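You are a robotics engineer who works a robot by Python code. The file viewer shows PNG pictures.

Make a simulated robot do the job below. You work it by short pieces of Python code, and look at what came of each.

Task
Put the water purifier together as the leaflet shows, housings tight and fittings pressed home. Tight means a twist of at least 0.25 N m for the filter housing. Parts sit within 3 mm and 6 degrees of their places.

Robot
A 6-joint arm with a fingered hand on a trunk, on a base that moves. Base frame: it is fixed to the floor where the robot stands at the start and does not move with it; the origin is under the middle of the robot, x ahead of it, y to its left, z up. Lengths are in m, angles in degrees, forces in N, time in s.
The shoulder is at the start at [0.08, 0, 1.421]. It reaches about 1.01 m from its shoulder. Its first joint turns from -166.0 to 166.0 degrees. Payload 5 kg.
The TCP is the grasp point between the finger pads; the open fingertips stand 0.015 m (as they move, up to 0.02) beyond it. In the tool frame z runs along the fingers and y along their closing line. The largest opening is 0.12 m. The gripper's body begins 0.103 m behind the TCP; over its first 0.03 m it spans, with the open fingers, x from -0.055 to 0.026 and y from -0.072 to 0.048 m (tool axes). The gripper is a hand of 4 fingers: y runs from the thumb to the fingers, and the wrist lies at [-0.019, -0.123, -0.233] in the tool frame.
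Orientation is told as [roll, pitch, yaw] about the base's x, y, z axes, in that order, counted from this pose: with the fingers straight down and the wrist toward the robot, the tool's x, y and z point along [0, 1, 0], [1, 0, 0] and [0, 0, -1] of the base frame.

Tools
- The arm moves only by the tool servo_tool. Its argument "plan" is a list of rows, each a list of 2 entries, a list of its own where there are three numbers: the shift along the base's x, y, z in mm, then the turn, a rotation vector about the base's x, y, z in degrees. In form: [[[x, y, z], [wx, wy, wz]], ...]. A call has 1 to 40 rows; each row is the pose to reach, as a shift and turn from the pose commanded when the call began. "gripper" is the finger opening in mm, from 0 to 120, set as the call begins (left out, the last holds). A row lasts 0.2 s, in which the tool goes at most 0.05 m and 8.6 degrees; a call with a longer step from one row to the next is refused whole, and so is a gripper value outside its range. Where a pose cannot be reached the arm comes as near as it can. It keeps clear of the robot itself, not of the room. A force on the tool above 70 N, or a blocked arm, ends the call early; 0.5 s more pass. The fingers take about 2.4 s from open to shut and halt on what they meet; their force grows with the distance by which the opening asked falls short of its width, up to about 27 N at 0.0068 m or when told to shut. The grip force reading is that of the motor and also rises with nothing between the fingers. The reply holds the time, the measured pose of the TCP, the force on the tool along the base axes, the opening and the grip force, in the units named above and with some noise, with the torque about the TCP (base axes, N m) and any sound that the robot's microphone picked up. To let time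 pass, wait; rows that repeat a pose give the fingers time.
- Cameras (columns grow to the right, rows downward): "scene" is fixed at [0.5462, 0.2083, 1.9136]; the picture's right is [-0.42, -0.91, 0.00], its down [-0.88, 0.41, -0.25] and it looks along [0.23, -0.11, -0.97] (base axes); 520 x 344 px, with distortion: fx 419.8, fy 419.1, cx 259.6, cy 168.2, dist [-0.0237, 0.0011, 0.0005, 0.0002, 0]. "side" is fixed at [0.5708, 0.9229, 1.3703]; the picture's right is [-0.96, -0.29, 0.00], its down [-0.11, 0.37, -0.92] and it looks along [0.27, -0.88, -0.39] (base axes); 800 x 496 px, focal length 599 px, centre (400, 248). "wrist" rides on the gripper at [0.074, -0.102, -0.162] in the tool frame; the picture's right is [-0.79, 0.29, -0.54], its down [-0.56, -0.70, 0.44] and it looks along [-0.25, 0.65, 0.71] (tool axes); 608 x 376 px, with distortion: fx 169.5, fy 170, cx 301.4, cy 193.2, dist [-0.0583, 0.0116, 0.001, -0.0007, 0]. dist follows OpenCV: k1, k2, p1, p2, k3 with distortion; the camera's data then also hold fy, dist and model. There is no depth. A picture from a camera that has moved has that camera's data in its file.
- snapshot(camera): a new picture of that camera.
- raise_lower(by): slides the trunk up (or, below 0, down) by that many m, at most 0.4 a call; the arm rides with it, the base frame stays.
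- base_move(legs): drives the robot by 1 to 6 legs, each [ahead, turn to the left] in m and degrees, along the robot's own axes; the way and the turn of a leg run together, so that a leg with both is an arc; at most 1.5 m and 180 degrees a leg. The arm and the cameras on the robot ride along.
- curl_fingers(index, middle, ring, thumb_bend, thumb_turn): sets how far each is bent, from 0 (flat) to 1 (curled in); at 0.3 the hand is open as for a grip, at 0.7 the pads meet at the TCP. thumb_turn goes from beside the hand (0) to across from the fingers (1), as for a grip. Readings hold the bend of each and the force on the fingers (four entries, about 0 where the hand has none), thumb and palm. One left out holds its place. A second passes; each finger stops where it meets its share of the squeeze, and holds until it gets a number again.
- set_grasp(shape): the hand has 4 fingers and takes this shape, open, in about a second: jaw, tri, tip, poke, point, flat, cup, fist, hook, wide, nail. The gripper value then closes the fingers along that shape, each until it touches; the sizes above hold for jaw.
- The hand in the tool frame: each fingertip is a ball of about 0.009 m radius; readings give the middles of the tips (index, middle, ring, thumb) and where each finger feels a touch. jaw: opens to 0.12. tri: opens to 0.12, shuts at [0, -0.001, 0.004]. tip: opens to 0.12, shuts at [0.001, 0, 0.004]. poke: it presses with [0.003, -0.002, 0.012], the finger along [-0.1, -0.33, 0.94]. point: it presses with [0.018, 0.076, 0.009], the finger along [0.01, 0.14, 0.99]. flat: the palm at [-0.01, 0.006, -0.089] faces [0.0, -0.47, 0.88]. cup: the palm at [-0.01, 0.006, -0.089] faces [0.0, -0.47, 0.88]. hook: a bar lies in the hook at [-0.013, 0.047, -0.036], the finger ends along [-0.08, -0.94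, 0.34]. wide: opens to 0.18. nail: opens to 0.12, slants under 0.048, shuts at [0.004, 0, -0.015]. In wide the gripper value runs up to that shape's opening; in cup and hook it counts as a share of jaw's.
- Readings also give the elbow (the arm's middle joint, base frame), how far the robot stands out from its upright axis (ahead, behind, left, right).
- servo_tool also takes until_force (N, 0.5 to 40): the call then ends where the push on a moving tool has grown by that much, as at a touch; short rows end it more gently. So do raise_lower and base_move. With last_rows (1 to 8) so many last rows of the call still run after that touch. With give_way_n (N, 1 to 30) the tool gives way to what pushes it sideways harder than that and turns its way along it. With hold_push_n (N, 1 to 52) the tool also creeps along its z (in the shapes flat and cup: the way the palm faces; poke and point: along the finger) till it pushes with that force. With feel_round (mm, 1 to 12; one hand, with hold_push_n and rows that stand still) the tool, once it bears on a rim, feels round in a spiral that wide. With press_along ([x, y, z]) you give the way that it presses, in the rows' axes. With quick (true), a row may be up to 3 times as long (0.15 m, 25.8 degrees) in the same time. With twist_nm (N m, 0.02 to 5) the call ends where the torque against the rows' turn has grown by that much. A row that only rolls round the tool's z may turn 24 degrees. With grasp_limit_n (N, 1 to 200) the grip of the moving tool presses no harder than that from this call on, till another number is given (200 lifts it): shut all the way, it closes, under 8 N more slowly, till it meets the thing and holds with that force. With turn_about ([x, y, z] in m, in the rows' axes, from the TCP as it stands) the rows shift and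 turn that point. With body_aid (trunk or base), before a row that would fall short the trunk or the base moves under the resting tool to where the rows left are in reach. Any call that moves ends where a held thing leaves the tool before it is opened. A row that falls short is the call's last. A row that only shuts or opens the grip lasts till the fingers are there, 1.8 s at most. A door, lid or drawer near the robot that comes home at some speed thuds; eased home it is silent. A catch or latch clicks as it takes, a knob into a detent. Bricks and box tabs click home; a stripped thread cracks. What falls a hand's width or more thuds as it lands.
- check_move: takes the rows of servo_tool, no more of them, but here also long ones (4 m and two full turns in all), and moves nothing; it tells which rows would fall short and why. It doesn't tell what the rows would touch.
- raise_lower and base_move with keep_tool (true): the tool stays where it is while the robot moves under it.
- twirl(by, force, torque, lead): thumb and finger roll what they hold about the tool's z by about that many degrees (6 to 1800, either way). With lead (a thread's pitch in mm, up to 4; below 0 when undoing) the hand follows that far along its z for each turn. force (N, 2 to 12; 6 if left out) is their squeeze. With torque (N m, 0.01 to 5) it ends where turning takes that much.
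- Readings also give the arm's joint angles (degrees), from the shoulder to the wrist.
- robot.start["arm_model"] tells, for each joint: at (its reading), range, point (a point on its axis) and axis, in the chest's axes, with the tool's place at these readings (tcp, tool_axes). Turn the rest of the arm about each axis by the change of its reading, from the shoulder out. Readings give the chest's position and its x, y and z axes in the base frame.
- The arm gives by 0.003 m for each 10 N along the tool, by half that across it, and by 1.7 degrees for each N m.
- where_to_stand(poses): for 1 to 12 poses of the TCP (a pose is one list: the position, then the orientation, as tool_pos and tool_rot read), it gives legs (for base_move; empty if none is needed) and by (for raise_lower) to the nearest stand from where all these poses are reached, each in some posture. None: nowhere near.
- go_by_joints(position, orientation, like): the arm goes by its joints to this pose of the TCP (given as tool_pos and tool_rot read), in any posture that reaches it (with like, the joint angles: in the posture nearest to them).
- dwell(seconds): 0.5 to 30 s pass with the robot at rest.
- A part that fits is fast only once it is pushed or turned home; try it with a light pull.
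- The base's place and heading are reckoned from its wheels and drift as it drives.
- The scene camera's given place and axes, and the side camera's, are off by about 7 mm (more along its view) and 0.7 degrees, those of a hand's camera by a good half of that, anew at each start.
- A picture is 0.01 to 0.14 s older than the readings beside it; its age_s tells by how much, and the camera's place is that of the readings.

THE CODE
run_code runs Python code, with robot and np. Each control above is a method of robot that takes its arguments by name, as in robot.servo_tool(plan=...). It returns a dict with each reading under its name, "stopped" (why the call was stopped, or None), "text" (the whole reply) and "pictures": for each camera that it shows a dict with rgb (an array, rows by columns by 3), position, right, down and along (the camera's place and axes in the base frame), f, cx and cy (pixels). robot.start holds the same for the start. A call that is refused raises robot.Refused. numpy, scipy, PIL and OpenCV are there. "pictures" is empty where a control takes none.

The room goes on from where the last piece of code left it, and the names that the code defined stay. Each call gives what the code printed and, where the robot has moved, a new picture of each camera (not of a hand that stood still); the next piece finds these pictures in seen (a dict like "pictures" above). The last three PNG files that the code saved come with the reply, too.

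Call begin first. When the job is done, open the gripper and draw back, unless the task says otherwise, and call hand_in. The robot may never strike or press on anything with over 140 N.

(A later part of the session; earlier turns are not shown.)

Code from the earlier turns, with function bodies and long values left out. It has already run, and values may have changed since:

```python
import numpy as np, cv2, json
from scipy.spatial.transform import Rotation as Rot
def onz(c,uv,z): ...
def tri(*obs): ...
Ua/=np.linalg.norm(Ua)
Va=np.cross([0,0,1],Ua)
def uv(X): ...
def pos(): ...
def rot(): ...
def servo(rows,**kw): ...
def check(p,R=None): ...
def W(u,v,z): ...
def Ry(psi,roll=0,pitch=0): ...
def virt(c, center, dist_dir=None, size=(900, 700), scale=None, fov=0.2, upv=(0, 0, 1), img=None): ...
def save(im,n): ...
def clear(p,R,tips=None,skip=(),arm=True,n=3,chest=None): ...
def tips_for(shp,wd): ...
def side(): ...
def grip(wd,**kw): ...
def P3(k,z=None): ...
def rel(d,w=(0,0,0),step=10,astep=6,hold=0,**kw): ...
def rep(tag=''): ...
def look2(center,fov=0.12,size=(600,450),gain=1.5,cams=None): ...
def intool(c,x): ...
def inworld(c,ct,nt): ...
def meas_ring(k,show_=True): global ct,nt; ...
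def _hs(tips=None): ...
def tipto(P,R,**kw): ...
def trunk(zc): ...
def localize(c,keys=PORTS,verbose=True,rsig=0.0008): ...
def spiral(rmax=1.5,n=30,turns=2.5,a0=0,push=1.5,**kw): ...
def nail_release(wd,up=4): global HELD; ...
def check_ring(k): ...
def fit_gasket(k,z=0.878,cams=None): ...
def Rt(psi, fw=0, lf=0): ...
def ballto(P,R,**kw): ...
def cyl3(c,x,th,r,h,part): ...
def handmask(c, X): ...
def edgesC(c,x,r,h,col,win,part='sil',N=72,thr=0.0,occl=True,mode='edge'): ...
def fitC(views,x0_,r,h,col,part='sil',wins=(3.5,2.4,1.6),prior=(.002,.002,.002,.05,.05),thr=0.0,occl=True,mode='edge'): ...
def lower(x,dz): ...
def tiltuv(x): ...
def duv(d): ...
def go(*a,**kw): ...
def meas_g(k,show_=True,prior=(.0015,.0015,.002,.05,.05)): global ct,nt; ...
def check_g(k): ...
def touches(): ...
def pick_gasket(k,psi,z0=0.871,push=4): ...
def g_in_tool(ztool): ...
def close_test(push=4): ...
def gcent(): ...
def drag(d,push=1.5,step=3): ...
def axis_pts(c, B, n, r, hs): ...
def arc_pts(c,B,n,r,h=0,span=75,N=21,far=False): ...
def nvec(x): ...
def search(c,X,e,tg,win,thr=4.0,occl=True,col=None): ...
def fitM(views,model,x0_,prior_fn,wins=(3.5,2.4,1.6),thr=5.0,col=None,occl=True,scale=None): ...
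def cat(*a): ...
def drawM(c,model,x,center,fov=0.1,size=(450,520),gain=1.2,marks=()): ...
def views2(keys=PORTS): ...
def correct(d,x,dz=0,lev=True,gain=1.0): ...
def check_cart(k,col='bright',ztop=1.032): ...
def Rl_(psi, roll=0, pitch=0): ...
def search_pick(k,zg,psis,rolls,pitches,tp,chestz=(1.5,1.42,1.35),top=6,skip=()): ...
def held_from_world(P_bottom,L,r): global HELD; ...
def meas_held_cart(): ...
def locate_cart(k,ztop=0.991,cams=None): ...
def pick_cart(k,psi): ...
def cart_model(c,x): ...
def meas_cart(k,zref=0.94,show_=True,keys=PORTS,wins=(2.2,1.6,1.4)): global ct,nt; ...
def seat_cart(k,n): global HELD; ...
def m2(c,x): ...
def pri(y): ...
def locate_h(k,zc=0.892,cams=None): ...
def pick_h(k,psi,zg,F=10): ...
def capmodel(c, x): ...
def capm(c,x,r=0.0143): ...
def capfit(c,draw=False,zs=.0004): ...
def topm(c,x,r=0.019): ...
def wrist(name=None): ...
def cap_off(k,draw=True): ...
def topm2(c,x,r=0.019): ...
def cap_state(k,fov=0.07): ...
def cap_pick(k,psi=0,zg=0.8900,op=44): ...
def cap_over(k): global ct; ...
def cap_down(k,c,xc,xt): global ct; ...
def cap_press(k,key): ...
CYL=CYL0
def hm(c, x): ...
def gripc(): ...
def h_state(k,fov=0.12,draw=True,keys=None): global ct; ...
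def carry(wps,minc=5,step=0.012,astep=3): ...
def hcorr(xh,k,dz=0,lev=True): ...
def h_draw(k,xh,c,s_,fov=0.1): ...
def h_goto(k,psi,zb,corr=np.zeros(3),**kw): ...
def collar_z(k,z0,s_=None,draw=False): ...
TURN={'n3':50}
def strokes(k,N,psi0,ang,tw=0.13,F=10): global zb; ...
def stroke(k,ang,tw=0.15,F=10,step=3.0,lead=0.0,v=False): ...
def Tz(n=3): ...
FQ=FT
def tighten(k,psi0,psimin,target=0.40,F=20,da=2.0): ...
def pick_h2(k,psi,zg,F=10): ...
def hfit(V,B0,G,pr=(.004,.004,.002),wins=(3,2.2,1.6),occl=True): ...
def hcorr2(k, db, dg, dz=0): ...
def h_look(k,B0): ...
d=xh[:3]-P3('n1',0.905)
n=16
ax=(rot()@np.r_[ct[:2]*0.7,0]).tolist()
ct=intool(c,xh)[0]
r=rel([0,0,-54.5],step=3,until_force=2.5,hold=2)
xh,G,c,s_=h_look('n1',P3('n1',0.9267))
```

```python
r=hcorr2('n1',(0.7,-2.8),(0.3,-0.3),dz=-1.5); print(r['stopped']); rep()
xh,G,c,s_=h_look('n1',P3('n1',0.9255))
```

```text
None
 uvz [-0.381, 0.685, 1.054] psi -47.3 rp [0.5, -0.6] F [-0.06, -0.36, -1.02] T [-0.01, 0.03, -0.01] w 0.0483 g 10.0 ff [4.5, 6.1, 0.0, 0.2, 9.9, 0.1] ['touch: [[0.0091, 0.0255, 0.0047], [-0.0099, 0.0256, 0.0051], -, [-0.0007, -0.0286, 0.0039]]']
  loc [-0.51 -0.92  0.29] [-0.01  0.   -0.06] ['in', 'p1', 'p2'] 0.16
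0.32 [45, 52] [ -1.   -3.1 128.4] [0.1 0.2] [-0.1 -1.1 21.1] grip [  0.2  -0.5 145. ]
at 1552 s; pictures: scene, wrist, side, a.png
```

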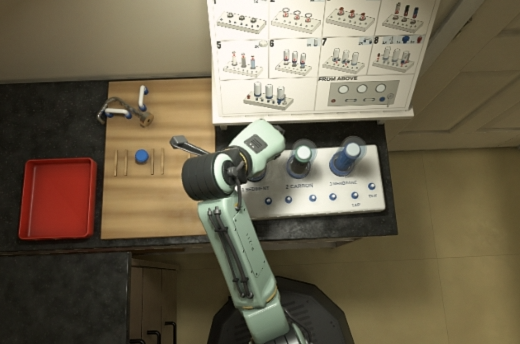

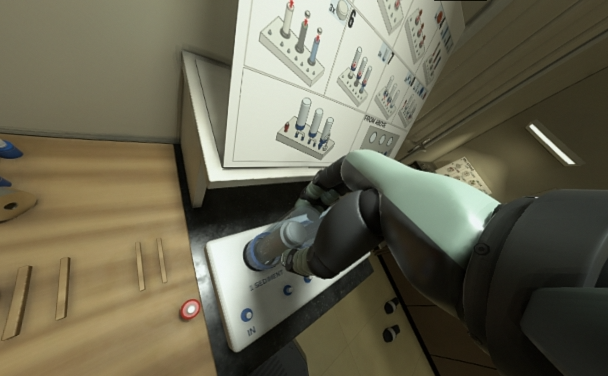

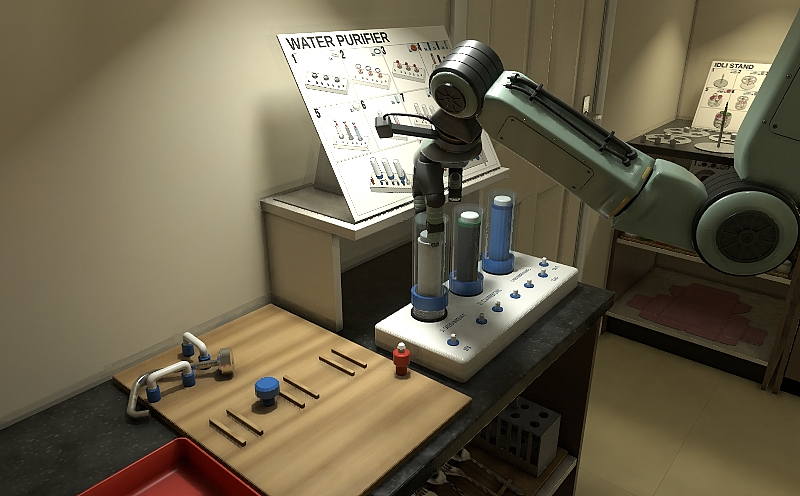

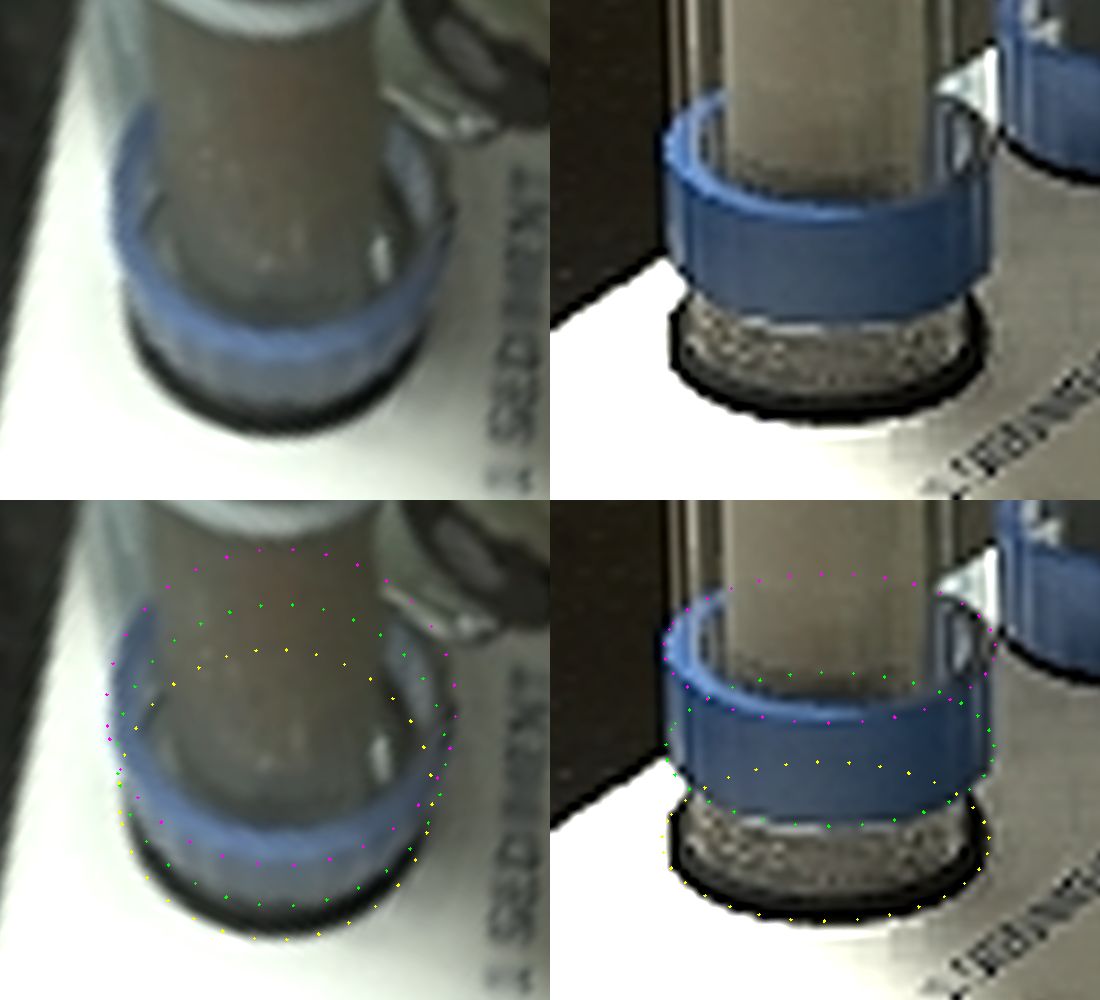

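```python
z0=pos()[2]; r=rel(0.5*Va+[0,0,-13],step=0.8,until_force=3); print(r['stopped'],(pos()[2]-z0)*1000); FQ(); print(gripc())
xh,G,c,s_=h_look('n1',P3('n1',0.9262+pos()[2]-z0))
for psi in (-43,-60,-76,-79): print(psi,clear(P3('n1',1.034),Ry(psi),tips=tips_for('tri',63),skip=('cw',)),clear(P3('n1',1.045),Ry(psi),tips=tips_for('tri',63),skip=('cw',))[1])
```

```text
stopped in row 12: the force on the tool changed by as much as was asked; the commanded pose now lies on the row's line, as far along as the tool got -7.70000000000004
F uvz [-0.68 -0.13  0.87] T [-0.03 -0.   -0.02] pos [ -0.4   1.2 141. ] psi -47.3 [0.5, -0.6] ff [3.8, 5.9, 0.1, 0.1, 10.1] []
[-0.0014 -0.0012  0.0042]
  loc [-0.75  0.09 -0.16] [-0.    0.   -0.14] ['in', 'p1', 'p2'] 0.18
0.5 [44, 54] [ -0.7  -3.9 127.5] [0.5 0.4] [-2.2 -0.9 13.8] grip [ -1.   -0.1 136.9]
-43 ([(-14, 'n1'), (-2, 'rn1'), (-1, 'sn1')], ([-5.0, 5.0, 0.0, 112.0, -32.0, -96.0, 51.0], 0.0)) ([-5.0, 6.0, 0.0, 113.0, -32.0, -97.0, 50.0], 0.0)
-60 ([(-14, 'n1'), (-2, 'rn1'), (-1, 'sn1')], ([-7.0, 9.0, 0.0, 107.0, -38.0, -105.0, 66.0], 0.0)) ([-7.0, 10.0, 0.0, 108.0, -38.0, -106.0, 65.0], 0.0)
-76 ([(-14, 'n1'), (-2, 'rn1'), (-1, 'sn1')], ([-8.0, 14.0, 0.0, 100.0, -41.0, -113.0, 80.0], 0.0)) ([-8.0, 14.0, 0.0, 102.0, -41.0, -114.0, 79.0], 0.0)
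-79 ([(-14, 'n1'), (-2, 'rn1'), (-1, 'sn1')], ([-8.0, 15.0, 0.0, 99.0, -41.0, -115.0, 82.0], 0.0)) ([-8.0, 15.0, 0.0, 101.0, -41.0, -115.0, 81.0], 0.02)
at 1556 s; pictures: scene, wrist, side, a.png
```

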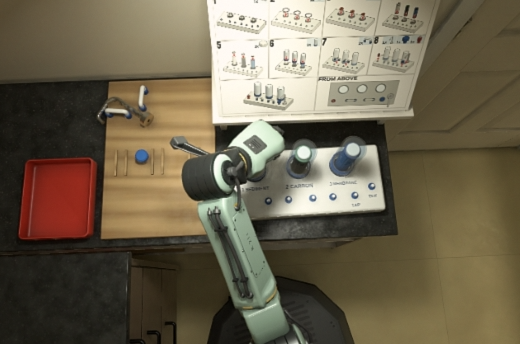

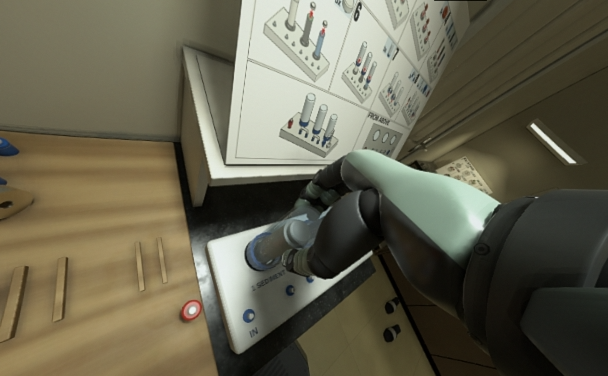

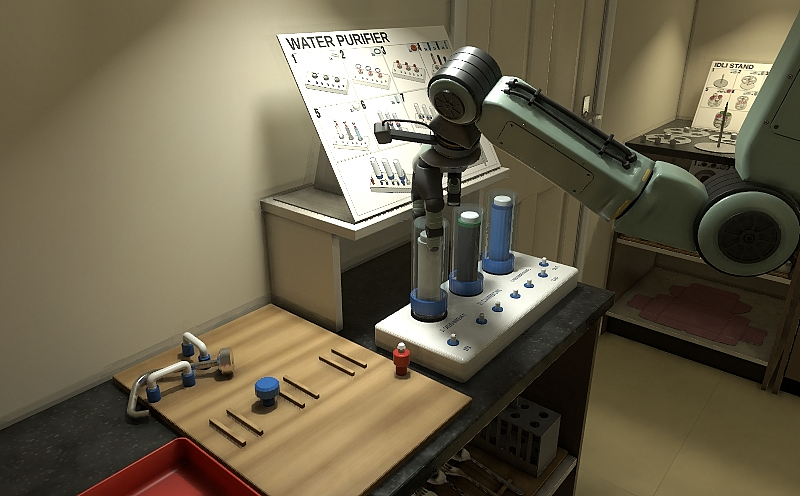

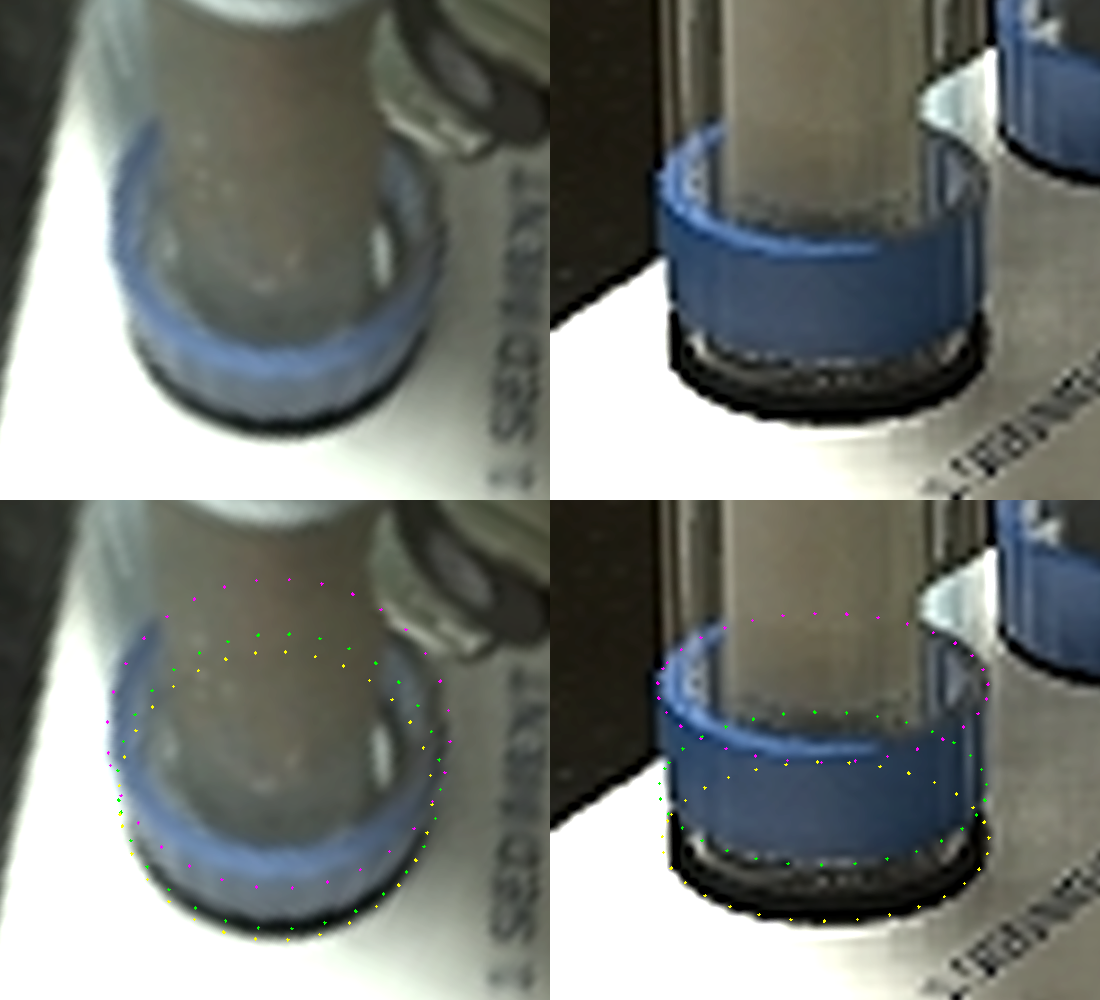

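```python
HELD=[]; CYL['cw'][2]=0.028; CYL['cw'][4]=1.066
r=stroke('n1',-27,tw=0.13); TURN['n1']=27; zb=0.9175
r=strokes('n1',16,-43,-32)
```

```text
grip [-1.4 -1.2  4.2] turned -27.1 F [0.4, 3.2, 1.4] T [0.05, 0.0, 0.07] None []
  grip [-1.9 -0.3  4.7] turned -32.0 F [-1.1, 0.5, -0.2] T [-0.03, 0.01, 0.04] None []
== total 59 collar 12.25 -1.05 0.18
  grip [ 0.2 -0.7  4.5] turned -31.7 F [2.2, -2.2, 0.7] T [-0.03, 0.02, -0.01] None []
== total 91 collar 11.88 -1.31 0.17
  grip [-1.6 -0.6  4.3] turned -32.0 F [-1.5, -1.0, 0.0] T [0.04, 0.02, 0.04] None []
== total 123 collar 11.69 -1.15 0.2
  grip [ 3.  -0.1  4.1] turned -31.7 F [0.7, -0.6, -0.8] T [0.0, 0.01, -0.01] None []
== total 154 collar 11.47 -1.17 0.17
  grip [-0.9 -0.5  4.6] turned -31.7 F [-1.2, -0.1, -0.9] T [-0.01, 0.04, 0.05] None []
== total 186 collar 11.35 -1.22 0.18
  grip [ 2.6 -0.9  4.1] turned -32.2 F [-1.5, -1.6, -0.9] T [-0.01, 0.05, 0.05] None []
== total 218 collar 11.27 -1.02 0.28
  grip [-0.6 -0.5  4.3] turned -32.0 F [-1.1, 0.0, -0.3] T [0.0, -0.01, 0.04] None []
== total 250 collar 11.1 -1.1 0.39
  grip [-0.8  0.4  4.2] turned -31.9 F [-0.3, 1.3, 0.1] T [-0.02, 0.03, 0.07] None []
== total 282 collar 10.79 -0.81 0.34
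  grip [ 1.3 -1.1  4.7] turned -32.0 F [-0.6, -0.4, -0.3] T [-0.01, 0.02, 0.05] None []
== total 314 collar 10.56 -0.35 0.53
  grip [ 1.1 -1.   4.8] turned -31.8 F [-1.1, 0.0, -0.2] T [0.0, 0.01, 0.05] None []
== total 346 collar 10.08 -0.47 0.42
  grip [ 1.  -0.7  4.3] turned -32.0 F [0.0, -0.8, 0.9] T [0.11, 0.01, 0.04] None []
== total 378 collar 9.97 -0.91 0.43
  grip [0.3 0.6 4.3] turned -31.8 F [1.7, -3.4, -0.4] T [-0.03, -0.01, 0.03] None []
== total 410 collar 9.18 -1.13 0.26
  grip [-1.3 -0.4  5. ] turned -32.2 F [0.0, 3.5, 0.2] T [0.05, 0.03, 0.08] None []
== total 443 collar 8.24 -1.21 0.3
  grip [-0.5  0.3  4.5] turned -32.0 F [0.4, 0.8, -0.4] T [-0.01, 0.01, 0.02] None []
== total 475 collar 8.29 -1.26 0.28
  grip [1.9 0.6 4.4] turned -31.7 F [-0.3, -2.2, 0.3] T [-0.01, 0.05, 0.06] None []
== total 507 collar 7.64 -1.49 0.32
  grip [ 1.8 -0.3  4.6] turned -32.0 F [-0.5, -2.4, 0.5] T [-0.04, -0.01, 0.01] None []
== total 539 collar 6.93 -1.43 0.27
at 1675 s; pictures: scene, wrist, side, a.png
```

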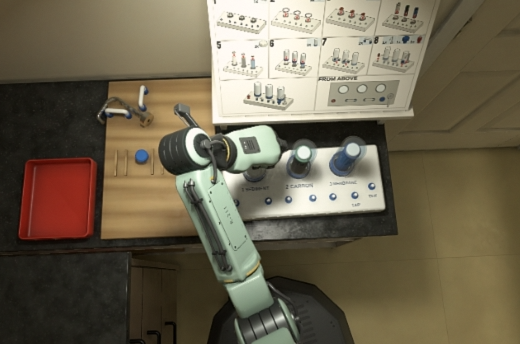

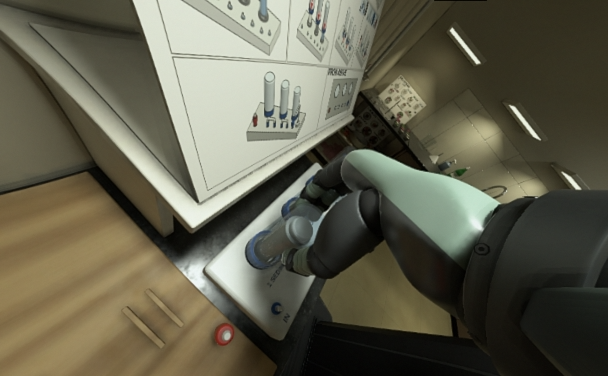

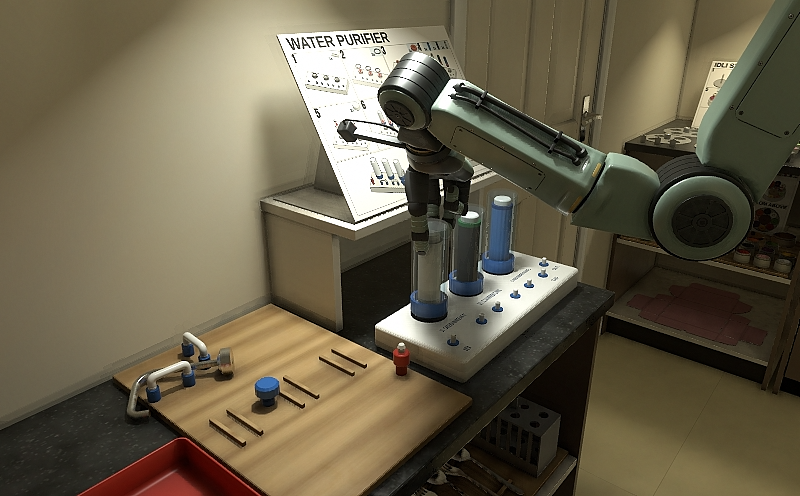

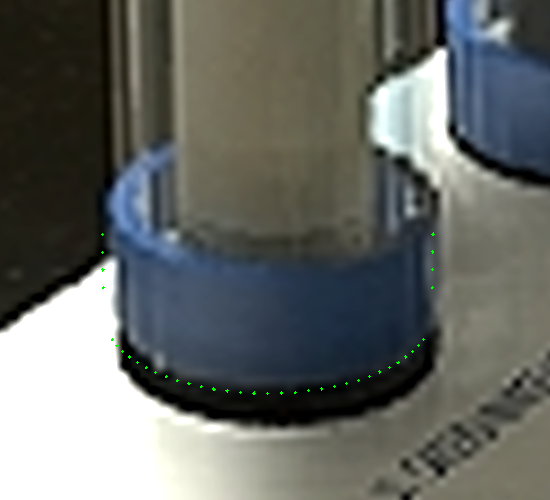

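```python
r=strokes('n1',19,-43,-32)
```

```text
grip [-0.3 -1.6  4.4] turned -32.2 F [0.4, -1.0, 0.2] T [-0.03, -0.01, 0.03] None []
== total 571 collar 6.65 -1.33 0.23
  grip [ 1.5 -0.7  4.7] turned -31.9 F [0.9, -1.2, 0.8] T [-0.05, 0.0, 0.07] None []
== total 603 collar 6.13 -0.71 0.38
  grip [ 1.3 -0.4  4.8] turned -31.9 F [1.1, -4.8, 1.0] T [-0.07, 0.02, 0.03] None []
== total 635 collar 6.14 -0.89 0.37
  grip [-1.1 -0.1  3.8] turned -31.9 F [1.6, -1.9, -0.1] T [-0.04, 0.0, 0.06] None []
== total 667 collar 6.37 -1.28 0.41
  grip [ 1.5 -1.1  4.2] turned -32.0 F [-0.1, 0.2, 0.1] T [-0.06, 0.0, 0.04] None []
== total 699 collar 5.46 -0.41 0.29
  grip [ 0.7 -1.4  4.2] turned -31.9 F [-2.8, 0.5, 0.2] T [-0.05, 0.0, 0.02] None []
== total 731 collar 5.23 -0.37 0.36
  grip [-0.   0.3  3.6] turned -31.8 F [0.7, 0.2, 0.3] T [-0.04, 0.02, 0.03] None []
== total 763 collar 5.28 -0.27 0.35
  grip [ 0.7 -0.1  3.9] turned -31.5 F [-1.0, 0.3, 1.1] T [-0.01, 0.0, 0.03] None []
== total 794 collar 4.65 -0.64 0.17
  grip [ 0.8 -0.9  3.9] turned -32.2 F [1.5, -3.8, 0.5] T [-0.02, 0.02, 0.04] None []
== total 826 collar 4.45 -0.61 0.2
  grip [ 1.3 -0.8  3.9] turned -31.7 F [-1.0, -0.2, 0.3] T [0.0, 0.01, 0.02] None []
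== total 858 collar 4.08 -0.25 0.35
  grip [ 1.7 -1.4  4.2] turned -32.0 F [-1.0, 2.0, 0.1] T [-0.01, 0.02, 0.02] None []
== total 890 collar 3.76 -0.36 0.38
  grip [ 0.6 -0.7  4.6] turned -31.6 F [-0.1, -0.5, -0.3] T [0.0, 0.0, 0.03] None []
== total 921 collar 3.71 0.01 0.39
  grip [-0.1  0.1  4.4] turned -31.7 F [0.9, -1.5, -0.1] T [-0.02, -0.03, 0.01] None []
== total 953 collar 3.16 -0.27 0.26
  grip [-0.4  0.6  4.7] turned -31.6 F [-1.4, -0.7, 0.0] T [0.05, -0.02, 0.03] None []
== total 985 collar 2.83 -0.14 0.18
  grip [ 3.5 -0.2  4.7] turned -31.8 F [-0.6, -1.0, 1.0] T [-0.02, 0.0, 0.03] None []
== total 1017 collar 2.84 -0.34 0.2
  grip [ 0.6 -0.8  4.2] turned -31.7 F [0.1, -2.8, -0.2] T [-0.01, 0.0, 0.03] None []
== total 1049 collar 2.77 -0.4 0.21
  grip [ 1.5 -0.   4.5] turned -31.9 F [1.9, -2.3, 1.3] T [0.01, -0.03, 0.09] None []
== total 1081 collar 2.59 -0.93 0.24
  grip [-0.   0.4  4.3] turned -7.6 F [-0.7, -0.5, 0.6] T [0.07, -0.03, 0.19] stopped in row 4: the torque grew by the amount asked; the commanded pose is now the measured one []
== total 1088 collar 2.54 0.13 0.15
at 1808 s; pictures: scene, wrist, side, a.png
```

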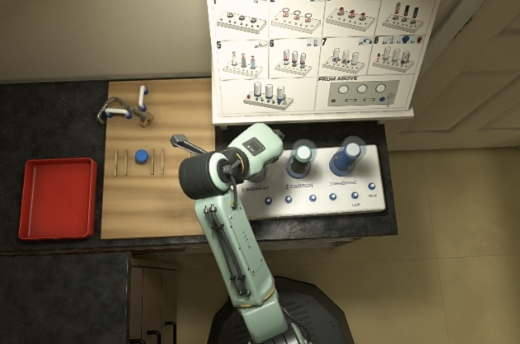

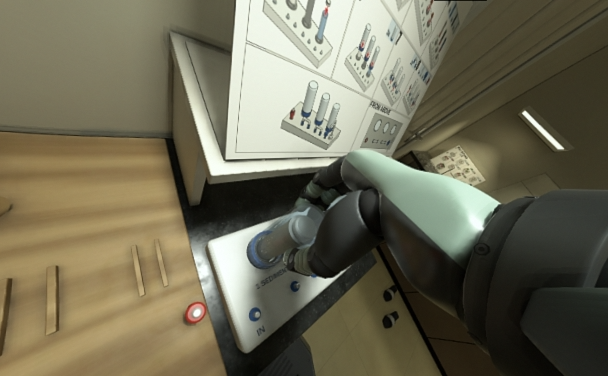

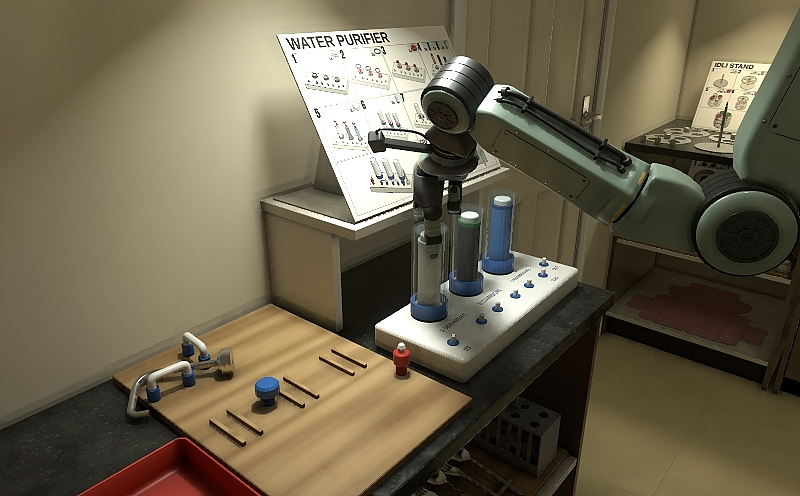

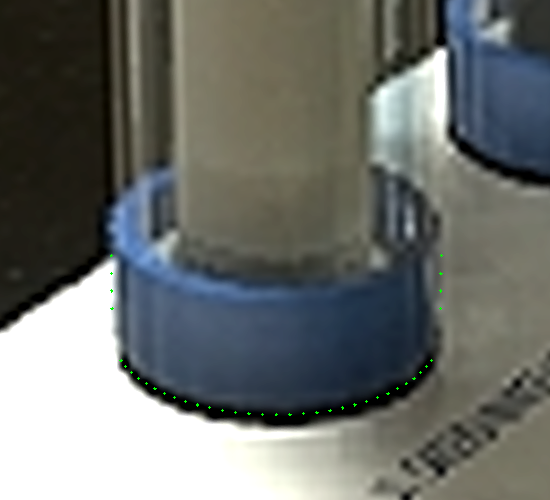

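```python
tighten('n1',-44,-74)
grip(64); FQ(); CYL['cw'][2]=0.030; CYL['cw'][4]=1.056
rel([0,0,60],step=8)
go(W(-0.46,0.62,1.12),Ry(-25),step=0.02,gripper=40)
go(W(-0.62,0.72,1.08),Ry(0),step=0.02)
go(W(-0.63,0.86,1.00),Ry(0),step=0.02,hold=2)
v1=wrist('ut1'); s1=side(); 
save(look2(W(-0.71,0.875,0.885),fov=0.22,cams=(v1,s1),size=(800,650),gain=1.6),'a.png')
```

```text
zero 0.01 grip [ 1.  -0.   4.1] [9.5, 9.3, 0.0, 0.0, 19.5, 0.0]
F uvz [ 0.54 -0.65  0.17] T [-0.    0.03  0.01] pos [  0.5  -0.3 126.7] psi -44.1 [0.0, -0.3] ff [9.6, 9.3, 0.0, 0.0, 19.6] []
[(-45.8, 0.04), (-47.5, 0.21), (-49.5, 0.24), (-51.3, 0.32), (-53.1, 0.35), (-55.0, 0.41)]
held twist 0.405
F uvz [ 0.49 -0.23  0.14] T [ 0.03 -0.03  0.41] pos [  1.2   0.8 127.7] psi -55.0 [0.1, -0.3] ff [11.2, 8.6, 0.0, 0.0, 19.3] []
F uvz [-0.33 -0.01  0.06] T [ 0.02 -0.01 -0.05] pos [ -0.8  -0.4 128.6] psi -55.8 [0.2, -0.4] ff [0.0, 0.0, 0.0, 0.0, 0.0] []
go [-0.461  0.619  1.121] psi -25.2 err [-0.3  0.9  1.3] clr (24, 'cw') stop None
go [-0.62   0.72   1.081] psi 0.3 err [-0.4  0.2  0.7] clr (64, 'cw') stop None
go [-0.631  0.861  0.998] psi 0.3 err [ 1.5  0.3 -1.6] clr (51, 'wall') stop None
at 1836 s; pictures: scene, wrist, side, a.png
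```

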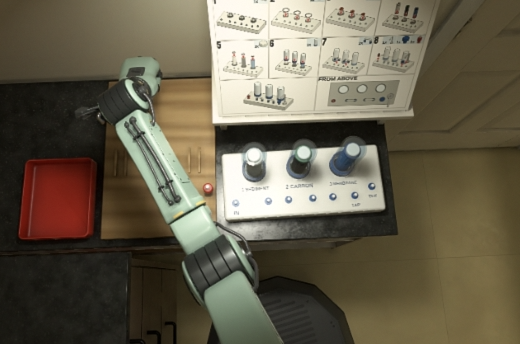

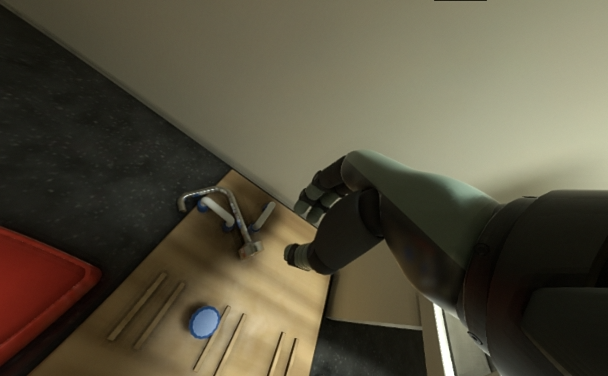

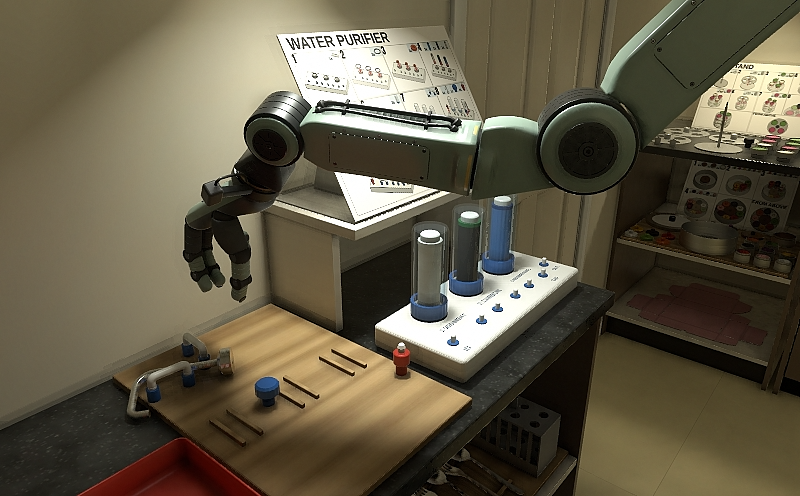

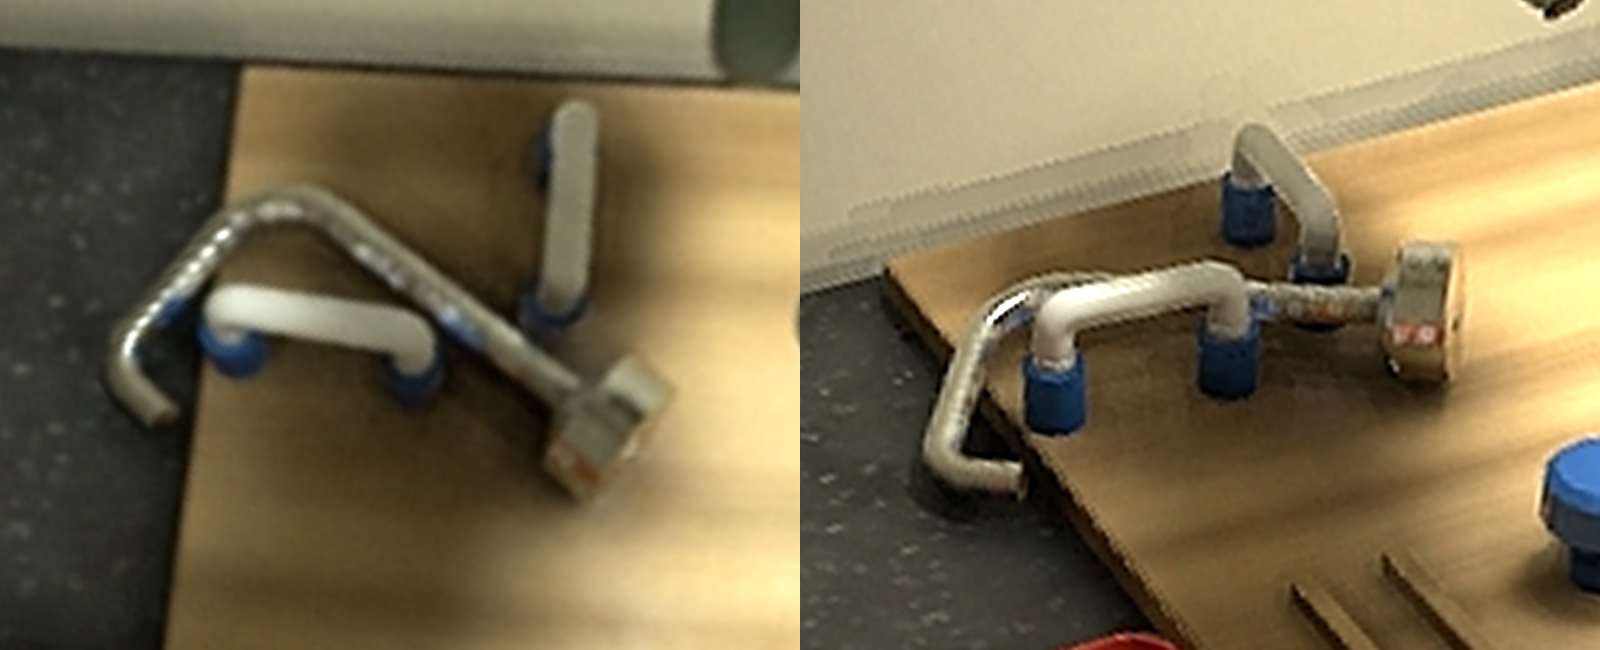

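```python
cen=W(-0.71,0.875,0.885)
va=virt(v1,cen,size=(800,650),fov=0.22); vb=virt(s1,cen,size=(800,650),fov=0.22)
pts={'u2 L sock bottom':((240,357),(256,418)),'u2 R sock bottom':((412,386),(428,382)),'u1 far sock bottom':((556,170),(448,232)),
'spout tip':((168,412),(222,480)),'spout bend2':((122,365),(142,455)),'spout bend1':((290,205),(245,288)),'stem at foot':((578,395),(590,308))}
for k,(a,b) in pts.items():
    X,e=tri((va,np.array(a,float)),(vb,np.array(b,float))); print(k,np.round(np.array([X@Ua,X@Va,X[2]])*1000,1),e)
for k,b in {'u2L':(256,418),'u2R':(428,382),'u1far':(448,232),'u1near':(518,318)}.items(): print(k,uv(onz(vb,np.array(b,float),0.8705)))
```

```text
u2 L sock bottom [-756.   870.1  871.4] [array([-1.9, -1.9]), array([2.6, 1.1])]
u2 R sock bottom [-706.9  862.5  872.2] [array([-2.5, -2.1]), array([3.2, 0.9])]
u1 far sock bottom [-663.3  933.7  870.8] [array([1.8, 1.6]), array([-2.4, -0.8])]
spout tip [-774.9  853.7  867.8] [array([-0.1, -0.1]), array([0.1, 0. ])]
spout bend2 [-790.1  867.4  871.5] [array([-4.3, -4.5]), array([5.9, 3.1])]
spout bend1 [-741.7  909.   888.2] [array([2.3, 2.6]), array([-3.1, -1.7])]
stem at foot [-661.8  855.   887.4] [array([1.4, 1. ]), array([-1.6, -0.2])]
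u2L [-0.756  0.872  0.87 ]
u2R [-0.706  0.866  0.87 ]
u1far [-0.663  0.933  0.87 ]
u1near [-0.668  0.882  0.87 ]
at 1836 s; pictures: none, as the robot has not moved
```

```python
def tube_sil(c,P,T,r):
    v=P-c['position']; v/=np.linalg.norm(v,axis=1,keepdims=True); s=np.cross(T,v); ns=np.linalg.norm(s,axis=1,keepdims=True); s/=ns
    return np.vstack([P+r*s,P-r*s]),np.vstack([s,-s]),np.vstack([T,T])
UD=dict(S=0.050,H=0.038,rt=0.0052,rs=0.008,hs=0.018)
def ut_parts(c,O,R,D=UD):
    # O: midpoint between the socket bottoms; R columns: along, across, up
    a,n=R[:,0],R[:,2]; out=[]
    for sg in (1,-1):
        B=O+sg*D['S']/2*a
        out+= [axis_pts(c,B,n,D['rs'],np.linspace(0.003,D['hs']-0.003,5)),arc_pts(c,B,n,D['rs'],0,span=65,N=7),axis_pts(c,B,n,D['rt'],np.linspace(D['hs']+0.005,D['H']-0.010,3))]
    t=np.linspace(-0.015,0.015,10); out.append(tube_sil(c,O+D['H']*n+np.outer(t,a),np.tile(a,(10,1)),D['rt']))
    return cat(*out)
def Rz(th): return Rot.from_euler('z',th).as_matrix()
def ut_fit_board(V,x0,free_dims=False):
    def dims(y): return dict(UD,H=y[4],rt=y[5],rs=y[6],S=y[7]) if free_dims else UD
    mod=lambda c,y: ut_parts(c,y[:3],Rz(y[3]),dims(y))
    y0=np.r_[x0,[UD['H'],UD['rt'],UD['rs'],UD['S']]] if free_dims else np.array(x0)
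    pr=np.array([.003,.003,.001,.1]+([.003,.001,.001,.001] if free_dims else []))
    y,e,n=fitM(V,mod,y0,lambda y:(y-y0)/pr,wins=(2.6,2,1.5),scale=[.001,.001,.001,.03]+[.001]*(len(y0)-4)); print(np.round(np.r_[y[:2]@Ua[:2],y[:2]@Va[:2],y[2]]*1000,1),'dir from U',round(np.degrees(y[3]-np.arctan2(Ua[1],Ua[0])),1),np.round(y[4:]*1000,1),e,n)
    return y,mod
aU=np.arctan2(Ua[1],Ua[0])
y2,mod=ut_fit_board([v1,s1],np.r_[W(-0.7312,0.867,0.8705),aU+np.radians(-8)],True)
y1,mod=ut_fit_board([v1,s1],np.r_[W(-0.6655,0.908,0.8705),aU+np.radians(85)],True)
save(np.vstack([np.hstack([drawM(v,mod,y,y[:3]+[0,0,0.02],fov=0.1,size=(600,500),gain=1.6) for v in (v1,s1)]) for y in (y2,y1)]),'a.png')
```

```text
[-731.7  868.   870.7] dir from U -7.8 [34.5  5.6  8.1 50.5] 0.15 [59, 64]
[-664.9  908.3  869.9] dir from U 83.9 [33.5  5.5  7.9 50.7] 0.28 [56, 59]
at 1836 s; pictures: a.png
```

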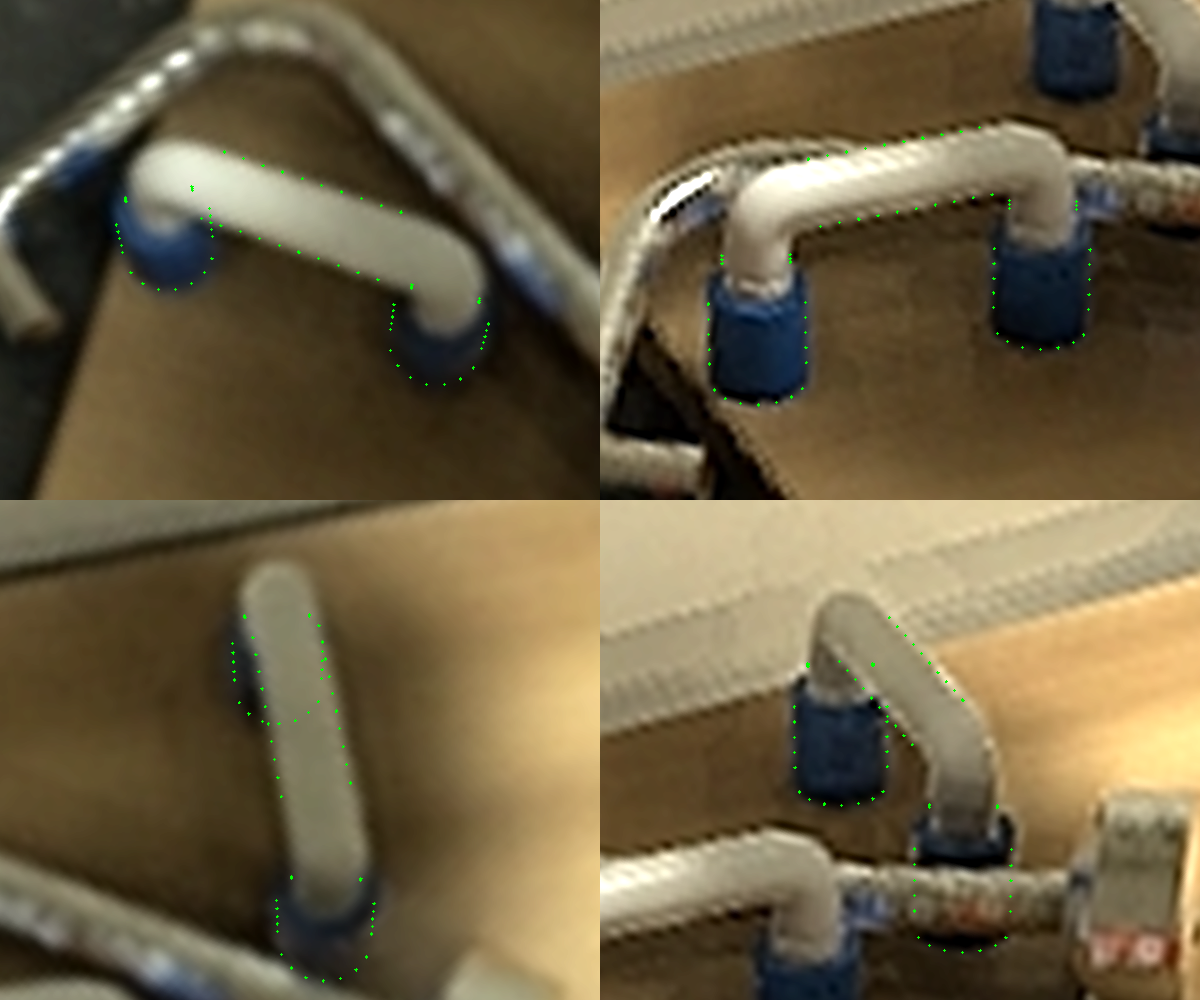

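```python
UD.update(H=0.034,rt=0.0055)
for k in ('u1a','u1b','u2a','u2b','spb'): CYL.pop(k,None)
def add_ut(name,y):
    a=Rz(y[3])[:,0]
    for i,t in enumerate(np.linspace(-0.025,0.025,7)):
        P=y[:3]+t*a; CYL[f'{name}_{i}']=[P@Ua,P@Va,0.008 if i in(0,6) else 0.0055,y[2] if i in (0,6) else y[2]+0.0285,y[2]+0.0395]
add_ut('u1',y1); add_ut('u2',y2)
SP=np.array([[-0.6618,0.855,0.8874],[-0.7417,0.909,0.886],[-0.7901,0.8674,0.869],[-0.7749,0.8537,0.868]])
i=0
for a,b in zip(SP[:-1],SP[1:]):
    for t in np.linspace(0,1,int(np.linalg.norm(b-a)/0.006)+1):
        P=a+(b-a)*t; CYL[f'sp_{i}']=[P[0],P[1],0.005,0.86,P[2]+0.0055]; i+=1
CYL['sp_foot']=[-0.654,0.850,0.019,0.87,0.906]
def keys(pre): return tuple(k for k in CYL if k.startswith(pre))
BAR=np.array([0,-0.0008,0.0045])
print('u2')
for pitch in (0,-8,-15,-22):
    R=Rl_(-7.8,0,pitch); p=y2[:3]+[0,0,0.034]-R@BAR
    print(pitch,clear(p,R,tips=tips_for('tri',22),skip=keys('u2'),chest=[0.234,0.247,1.5]))
print('u1')
for pitch in (0,-8,-15):
  for roll in (0,6,10,15):
    R=Rl_(83.9,roll,pitch); p=y1[:3]-0.003*Va+[0,0,0.034]-R@BAR
    print(pitch,roll,clear(p,R,tips=tips_for('tri',22),skip=keys('u1'),chest=[0.234,0.247,1.5]))
print('place')
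for U0 in (-0.3272,-0.2174):
  for pitch in (0,-8,-15,-22):
    R=Rl_(0,0,pitch); p=W(U0,0.603,0.905+0.034)-R@BAR
    print(U0,pitch,clear(p,R,tips=tips_for('tri',22)),clear(p+[0,0,0.03],R,tips=tips_for('tri',22))[0])
```

```text
u2
0 ([(4, 'sp_10'), (4, 'sp_11'), (4, 'sp_12')], ([-23.0, 56.0, 0.0, 12.0, -36.0, -43.0, 65.0], 0.041))
-8 ([(6, 'sp_10'), (6, 'sp_11'), (7, 'sp_12')], ([-25.0, 50.0, 0.0, 21.0, -45.0, -46.0, 71.0], 0.0))
-15 ([(9, 'sp_10'), (9, 'sp_11'), (10, 'sp_12')], ([-27.0, 45.0, 0.0, 27.0, -54.0, -46.0, 77.0], 0.0))
-22 ([(11, 'sp_10'), (11, 'sp_11'), (12, 'sp_12')], ([-29.0, 43.0, 0.0, 27.0, -65.0, -45.0, 88.0], 0.0))
u1
0 0 ([(2, 'leaf'), (6, 'wall'), (10, 'sp_7')], ([-5.0, 56.0, 0.0, 12.0, 41.0, -43.0, -88.0], 0.299))
0 6 ([(6, 'leaf'), (9, 'sp_7'), (10, 'sp_6')], ([-6.0, 56.0, 0.0, 12.0, 41.0, -42.0, -90.0], 0.217))
0 10 ([(8, 'leaf'), (9, 'sp_7'), (9, 'sp_8')], ([-6.0, 56.0, 0.0, 12.0, 41.0, -42.0, -92.0], 0.163))
0 15 ([(9, 'sp_7'), (9, 'sp_8'), (10, 'sp_6')], ([-6.0, 56.0, 0.0, 12.0, 41.0, -41.0, -94.0], 0.095))
-8 0 ([(-16, 'leaf'), (9, 'wall'), (12, 'shelf')], ([-3.0, 55.0, 0.0, 12.0, 51.0, -44.0, -95.0], 0.293))
-8 6 ([(-20, 'leaf'), (11, 'sp_7'), (11, 'sp_8')], ([-4.0, 55.0, 0.0, 12.0, 51.0, -43.0, -99.0], 0.217))
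-8 10 ([(-21, 'leaf'), (10, 'sp_7'), (11, 'sp_6')], ([-4.0, 54.0, 0.0, 12.0, 52.0, -43.0, -102.0], 0.166))
-8 15 ([(-18, 'leaf'), (10, 'sp_7'), (10, 'sp_8')], ([-4.0, 54.0, 0.0, 12.0, 53.0, -42.0, -106.0], 0.104))
-15 0 ([(-24, 'leaf'), (-18, 'shelf'), (1, 'legL')], ([-2.0, 54.0, 0.0, 12.0, 59.0, -44.0, -101.0], 0.301))
-15 6 ([(-28, 'leaf'), (-17, 'shelf'), (3, 'legL')], ([-2.0, 53.0, 0.0, 12.0, 60.0, -44.0, -106.0], 0.232))
-15 10 ([(-37, 'leaf'), (-17, 'shelf'), (3, 'legL')], ([-2.0, 53.0, 0.0, 12.0, 61.0, -44.0, -110.0], 0.188))
-15 15 ([(-43, 'leaf'), (-17, 'shelf'), (2, 'legL')], ([-2.0, 53.0, 0.0, 12.0, 63.0, -43.0, -114.0], 0.133))
place
-0.3272 0 ([(-2, 'cg'), (16, 'cw'), (22, 'pin_p1')], ([18.0, -14.0, 0.0, 116.0, 4.0, -65.0, -6.0], 0.0)) [(-2, 'cg'), (16, 'cw'), (48, 'pin_p1')]
-0.3272 -8 ([(10, 'cg'), (21, 'cw'), (23, 'pbase')], ([19.0, -19.0, 0.0, 116.0, 5.0, -53.0, -8.0], 0.0)) [(10, 'cg'), (21, 'cw'), (49, 'pin_p1')]
-0.3272 -15 ([(16, 'cg'), (21, 'pbase'), (24, 'pin_p1')], ([20.0, -22.0, 0.0, 116.0, 8.0, -42.0, -10.0], 0.0)) [(16, 'cg'), (25, 'cw'), (47, 'pin_p1')]
-0.3272 -22 ([(18, 'pbase'), (22, 'cg'), (23, 'pin_p1')], ([20.0, -25.0, 0.0, 113.0, 13.0, -30.0, -15.0], 0.0)) [(22, 'cg'), (30, 'cw'), (45, 'pin_p1')]
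-0.2174 0 ([(-2, 'cb'), (16, 'cg'), (22, 'pin_p3')], ([39.0, -10.0, 0.0, 112.0, 16.0, -69.0, -27.0], 0.0)) [(-1, 'cb'), (16, 'cg'), (48, 'pin_p3')]
-0.2174 -8 ([(10, 'cb'), (21, 'cg'), (23, 'pbase')], ([42.0, -14.0, 0.0, 113.0, 23.0, -60.0, -34.0], 0.0)) [(10, 'cb'), (21, 'cg'), (49, 'pin_p3')]
-0.2174 -15 ([(16, 'cb'), (21, 'pbase'), (24, 'pin_p3')], ([45.0, -17.0, 0.0, 112.0, 32.0, -52.0, -42.0], 0.0)) [(16, 'cb'), (25, 'cg'), (47, 'pin_p3')]
-0.2174 -22 ([(18, 'pbase'), (23, 'cb'), (23, 'pin_p3')], ([47.0, -20.0, 0.0, 110.0, 43.0, -45.0, -53.0], 0.0)) [(23, 'cb'), (30, 'cg'), (45, 'pin_p3')]
at 1836 s; pictures: none, as the robot has not moved
```

```python
go(W(-0.66,0.80,1.02),Ry(0),step=0.02,gripper=22)
trunk(1.47)
R=Rl_(-7.8,0,-15); pU=y2[:3]+[0,0,0.034]-R@BAR
print(clear(pU,R,skip=keys('u2')),check(pU,R))
go(pU+[0,0,0.06],R,step=0.015,astep=4)
go(pU+[0,0,0.028],R,step=0.008,hold=2,minc=4)
c=wrist(); s_=side(); s_['tp'],s_['tR']=c['tp'],c['tR']
y,mod=ut_fit_board([c,s_],y2[:4])
print('bar in tool',np.round(c['tR'].T@(y[:3]+[0,0,0.034]-c['tp'])*1000,1),'offset uvz',duv(y[:3]+[0,0,0.034]-c['tp']-c['tR']@BAR))
save(np.hstack([drawM(v,mod,y,y[:3]+[0,0,0.035],fov=0.12,size=(600,550),gain=2) for v in (c,s_)]),'a.png')
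```

```text
go [-0.661  0.8    1.022] psi -0.1 err [0.6 0.4 2. ] clr (50, 'wall') stop None
trunk [0.2332, 0.2485, 1.4709] [-0.659  0.801  1.021] []
([(10, 'sp_10'), (10, 'sp_11'), (10, 'sp_12')], ([-27.0, 42.0, 0.0, 40.0, -48.0, -52.0, 68.0], 0.0)) every row is in reach
fingertips at the last pose, as now bent (base frame): [[1.099, 0.361, 0.911], [1.088, 0.341, 0.911], [1.038, 0.345, 0.971], [1.059, 0.371, 0.901]]
go [-0.734  0.866  0.969] psi -7.7 err [-0.3  2.8  0.1] clr (44, 'u2_2') stop None
go [-0.73   0.867  0.937] psi -7.7 err [-0.9 -1.4  0.1] clr (15, 'u2_3') stop None
[-732.   867.1  871.3] dir from U -7.3 [] 0.27 [43, 57]
bar in tool [ 1.4 -8.8 30.6] offset uvz [ -1.6  -0.8 -27.3]
at 1843 s; pictures: scene, wrist, side, a.png
```

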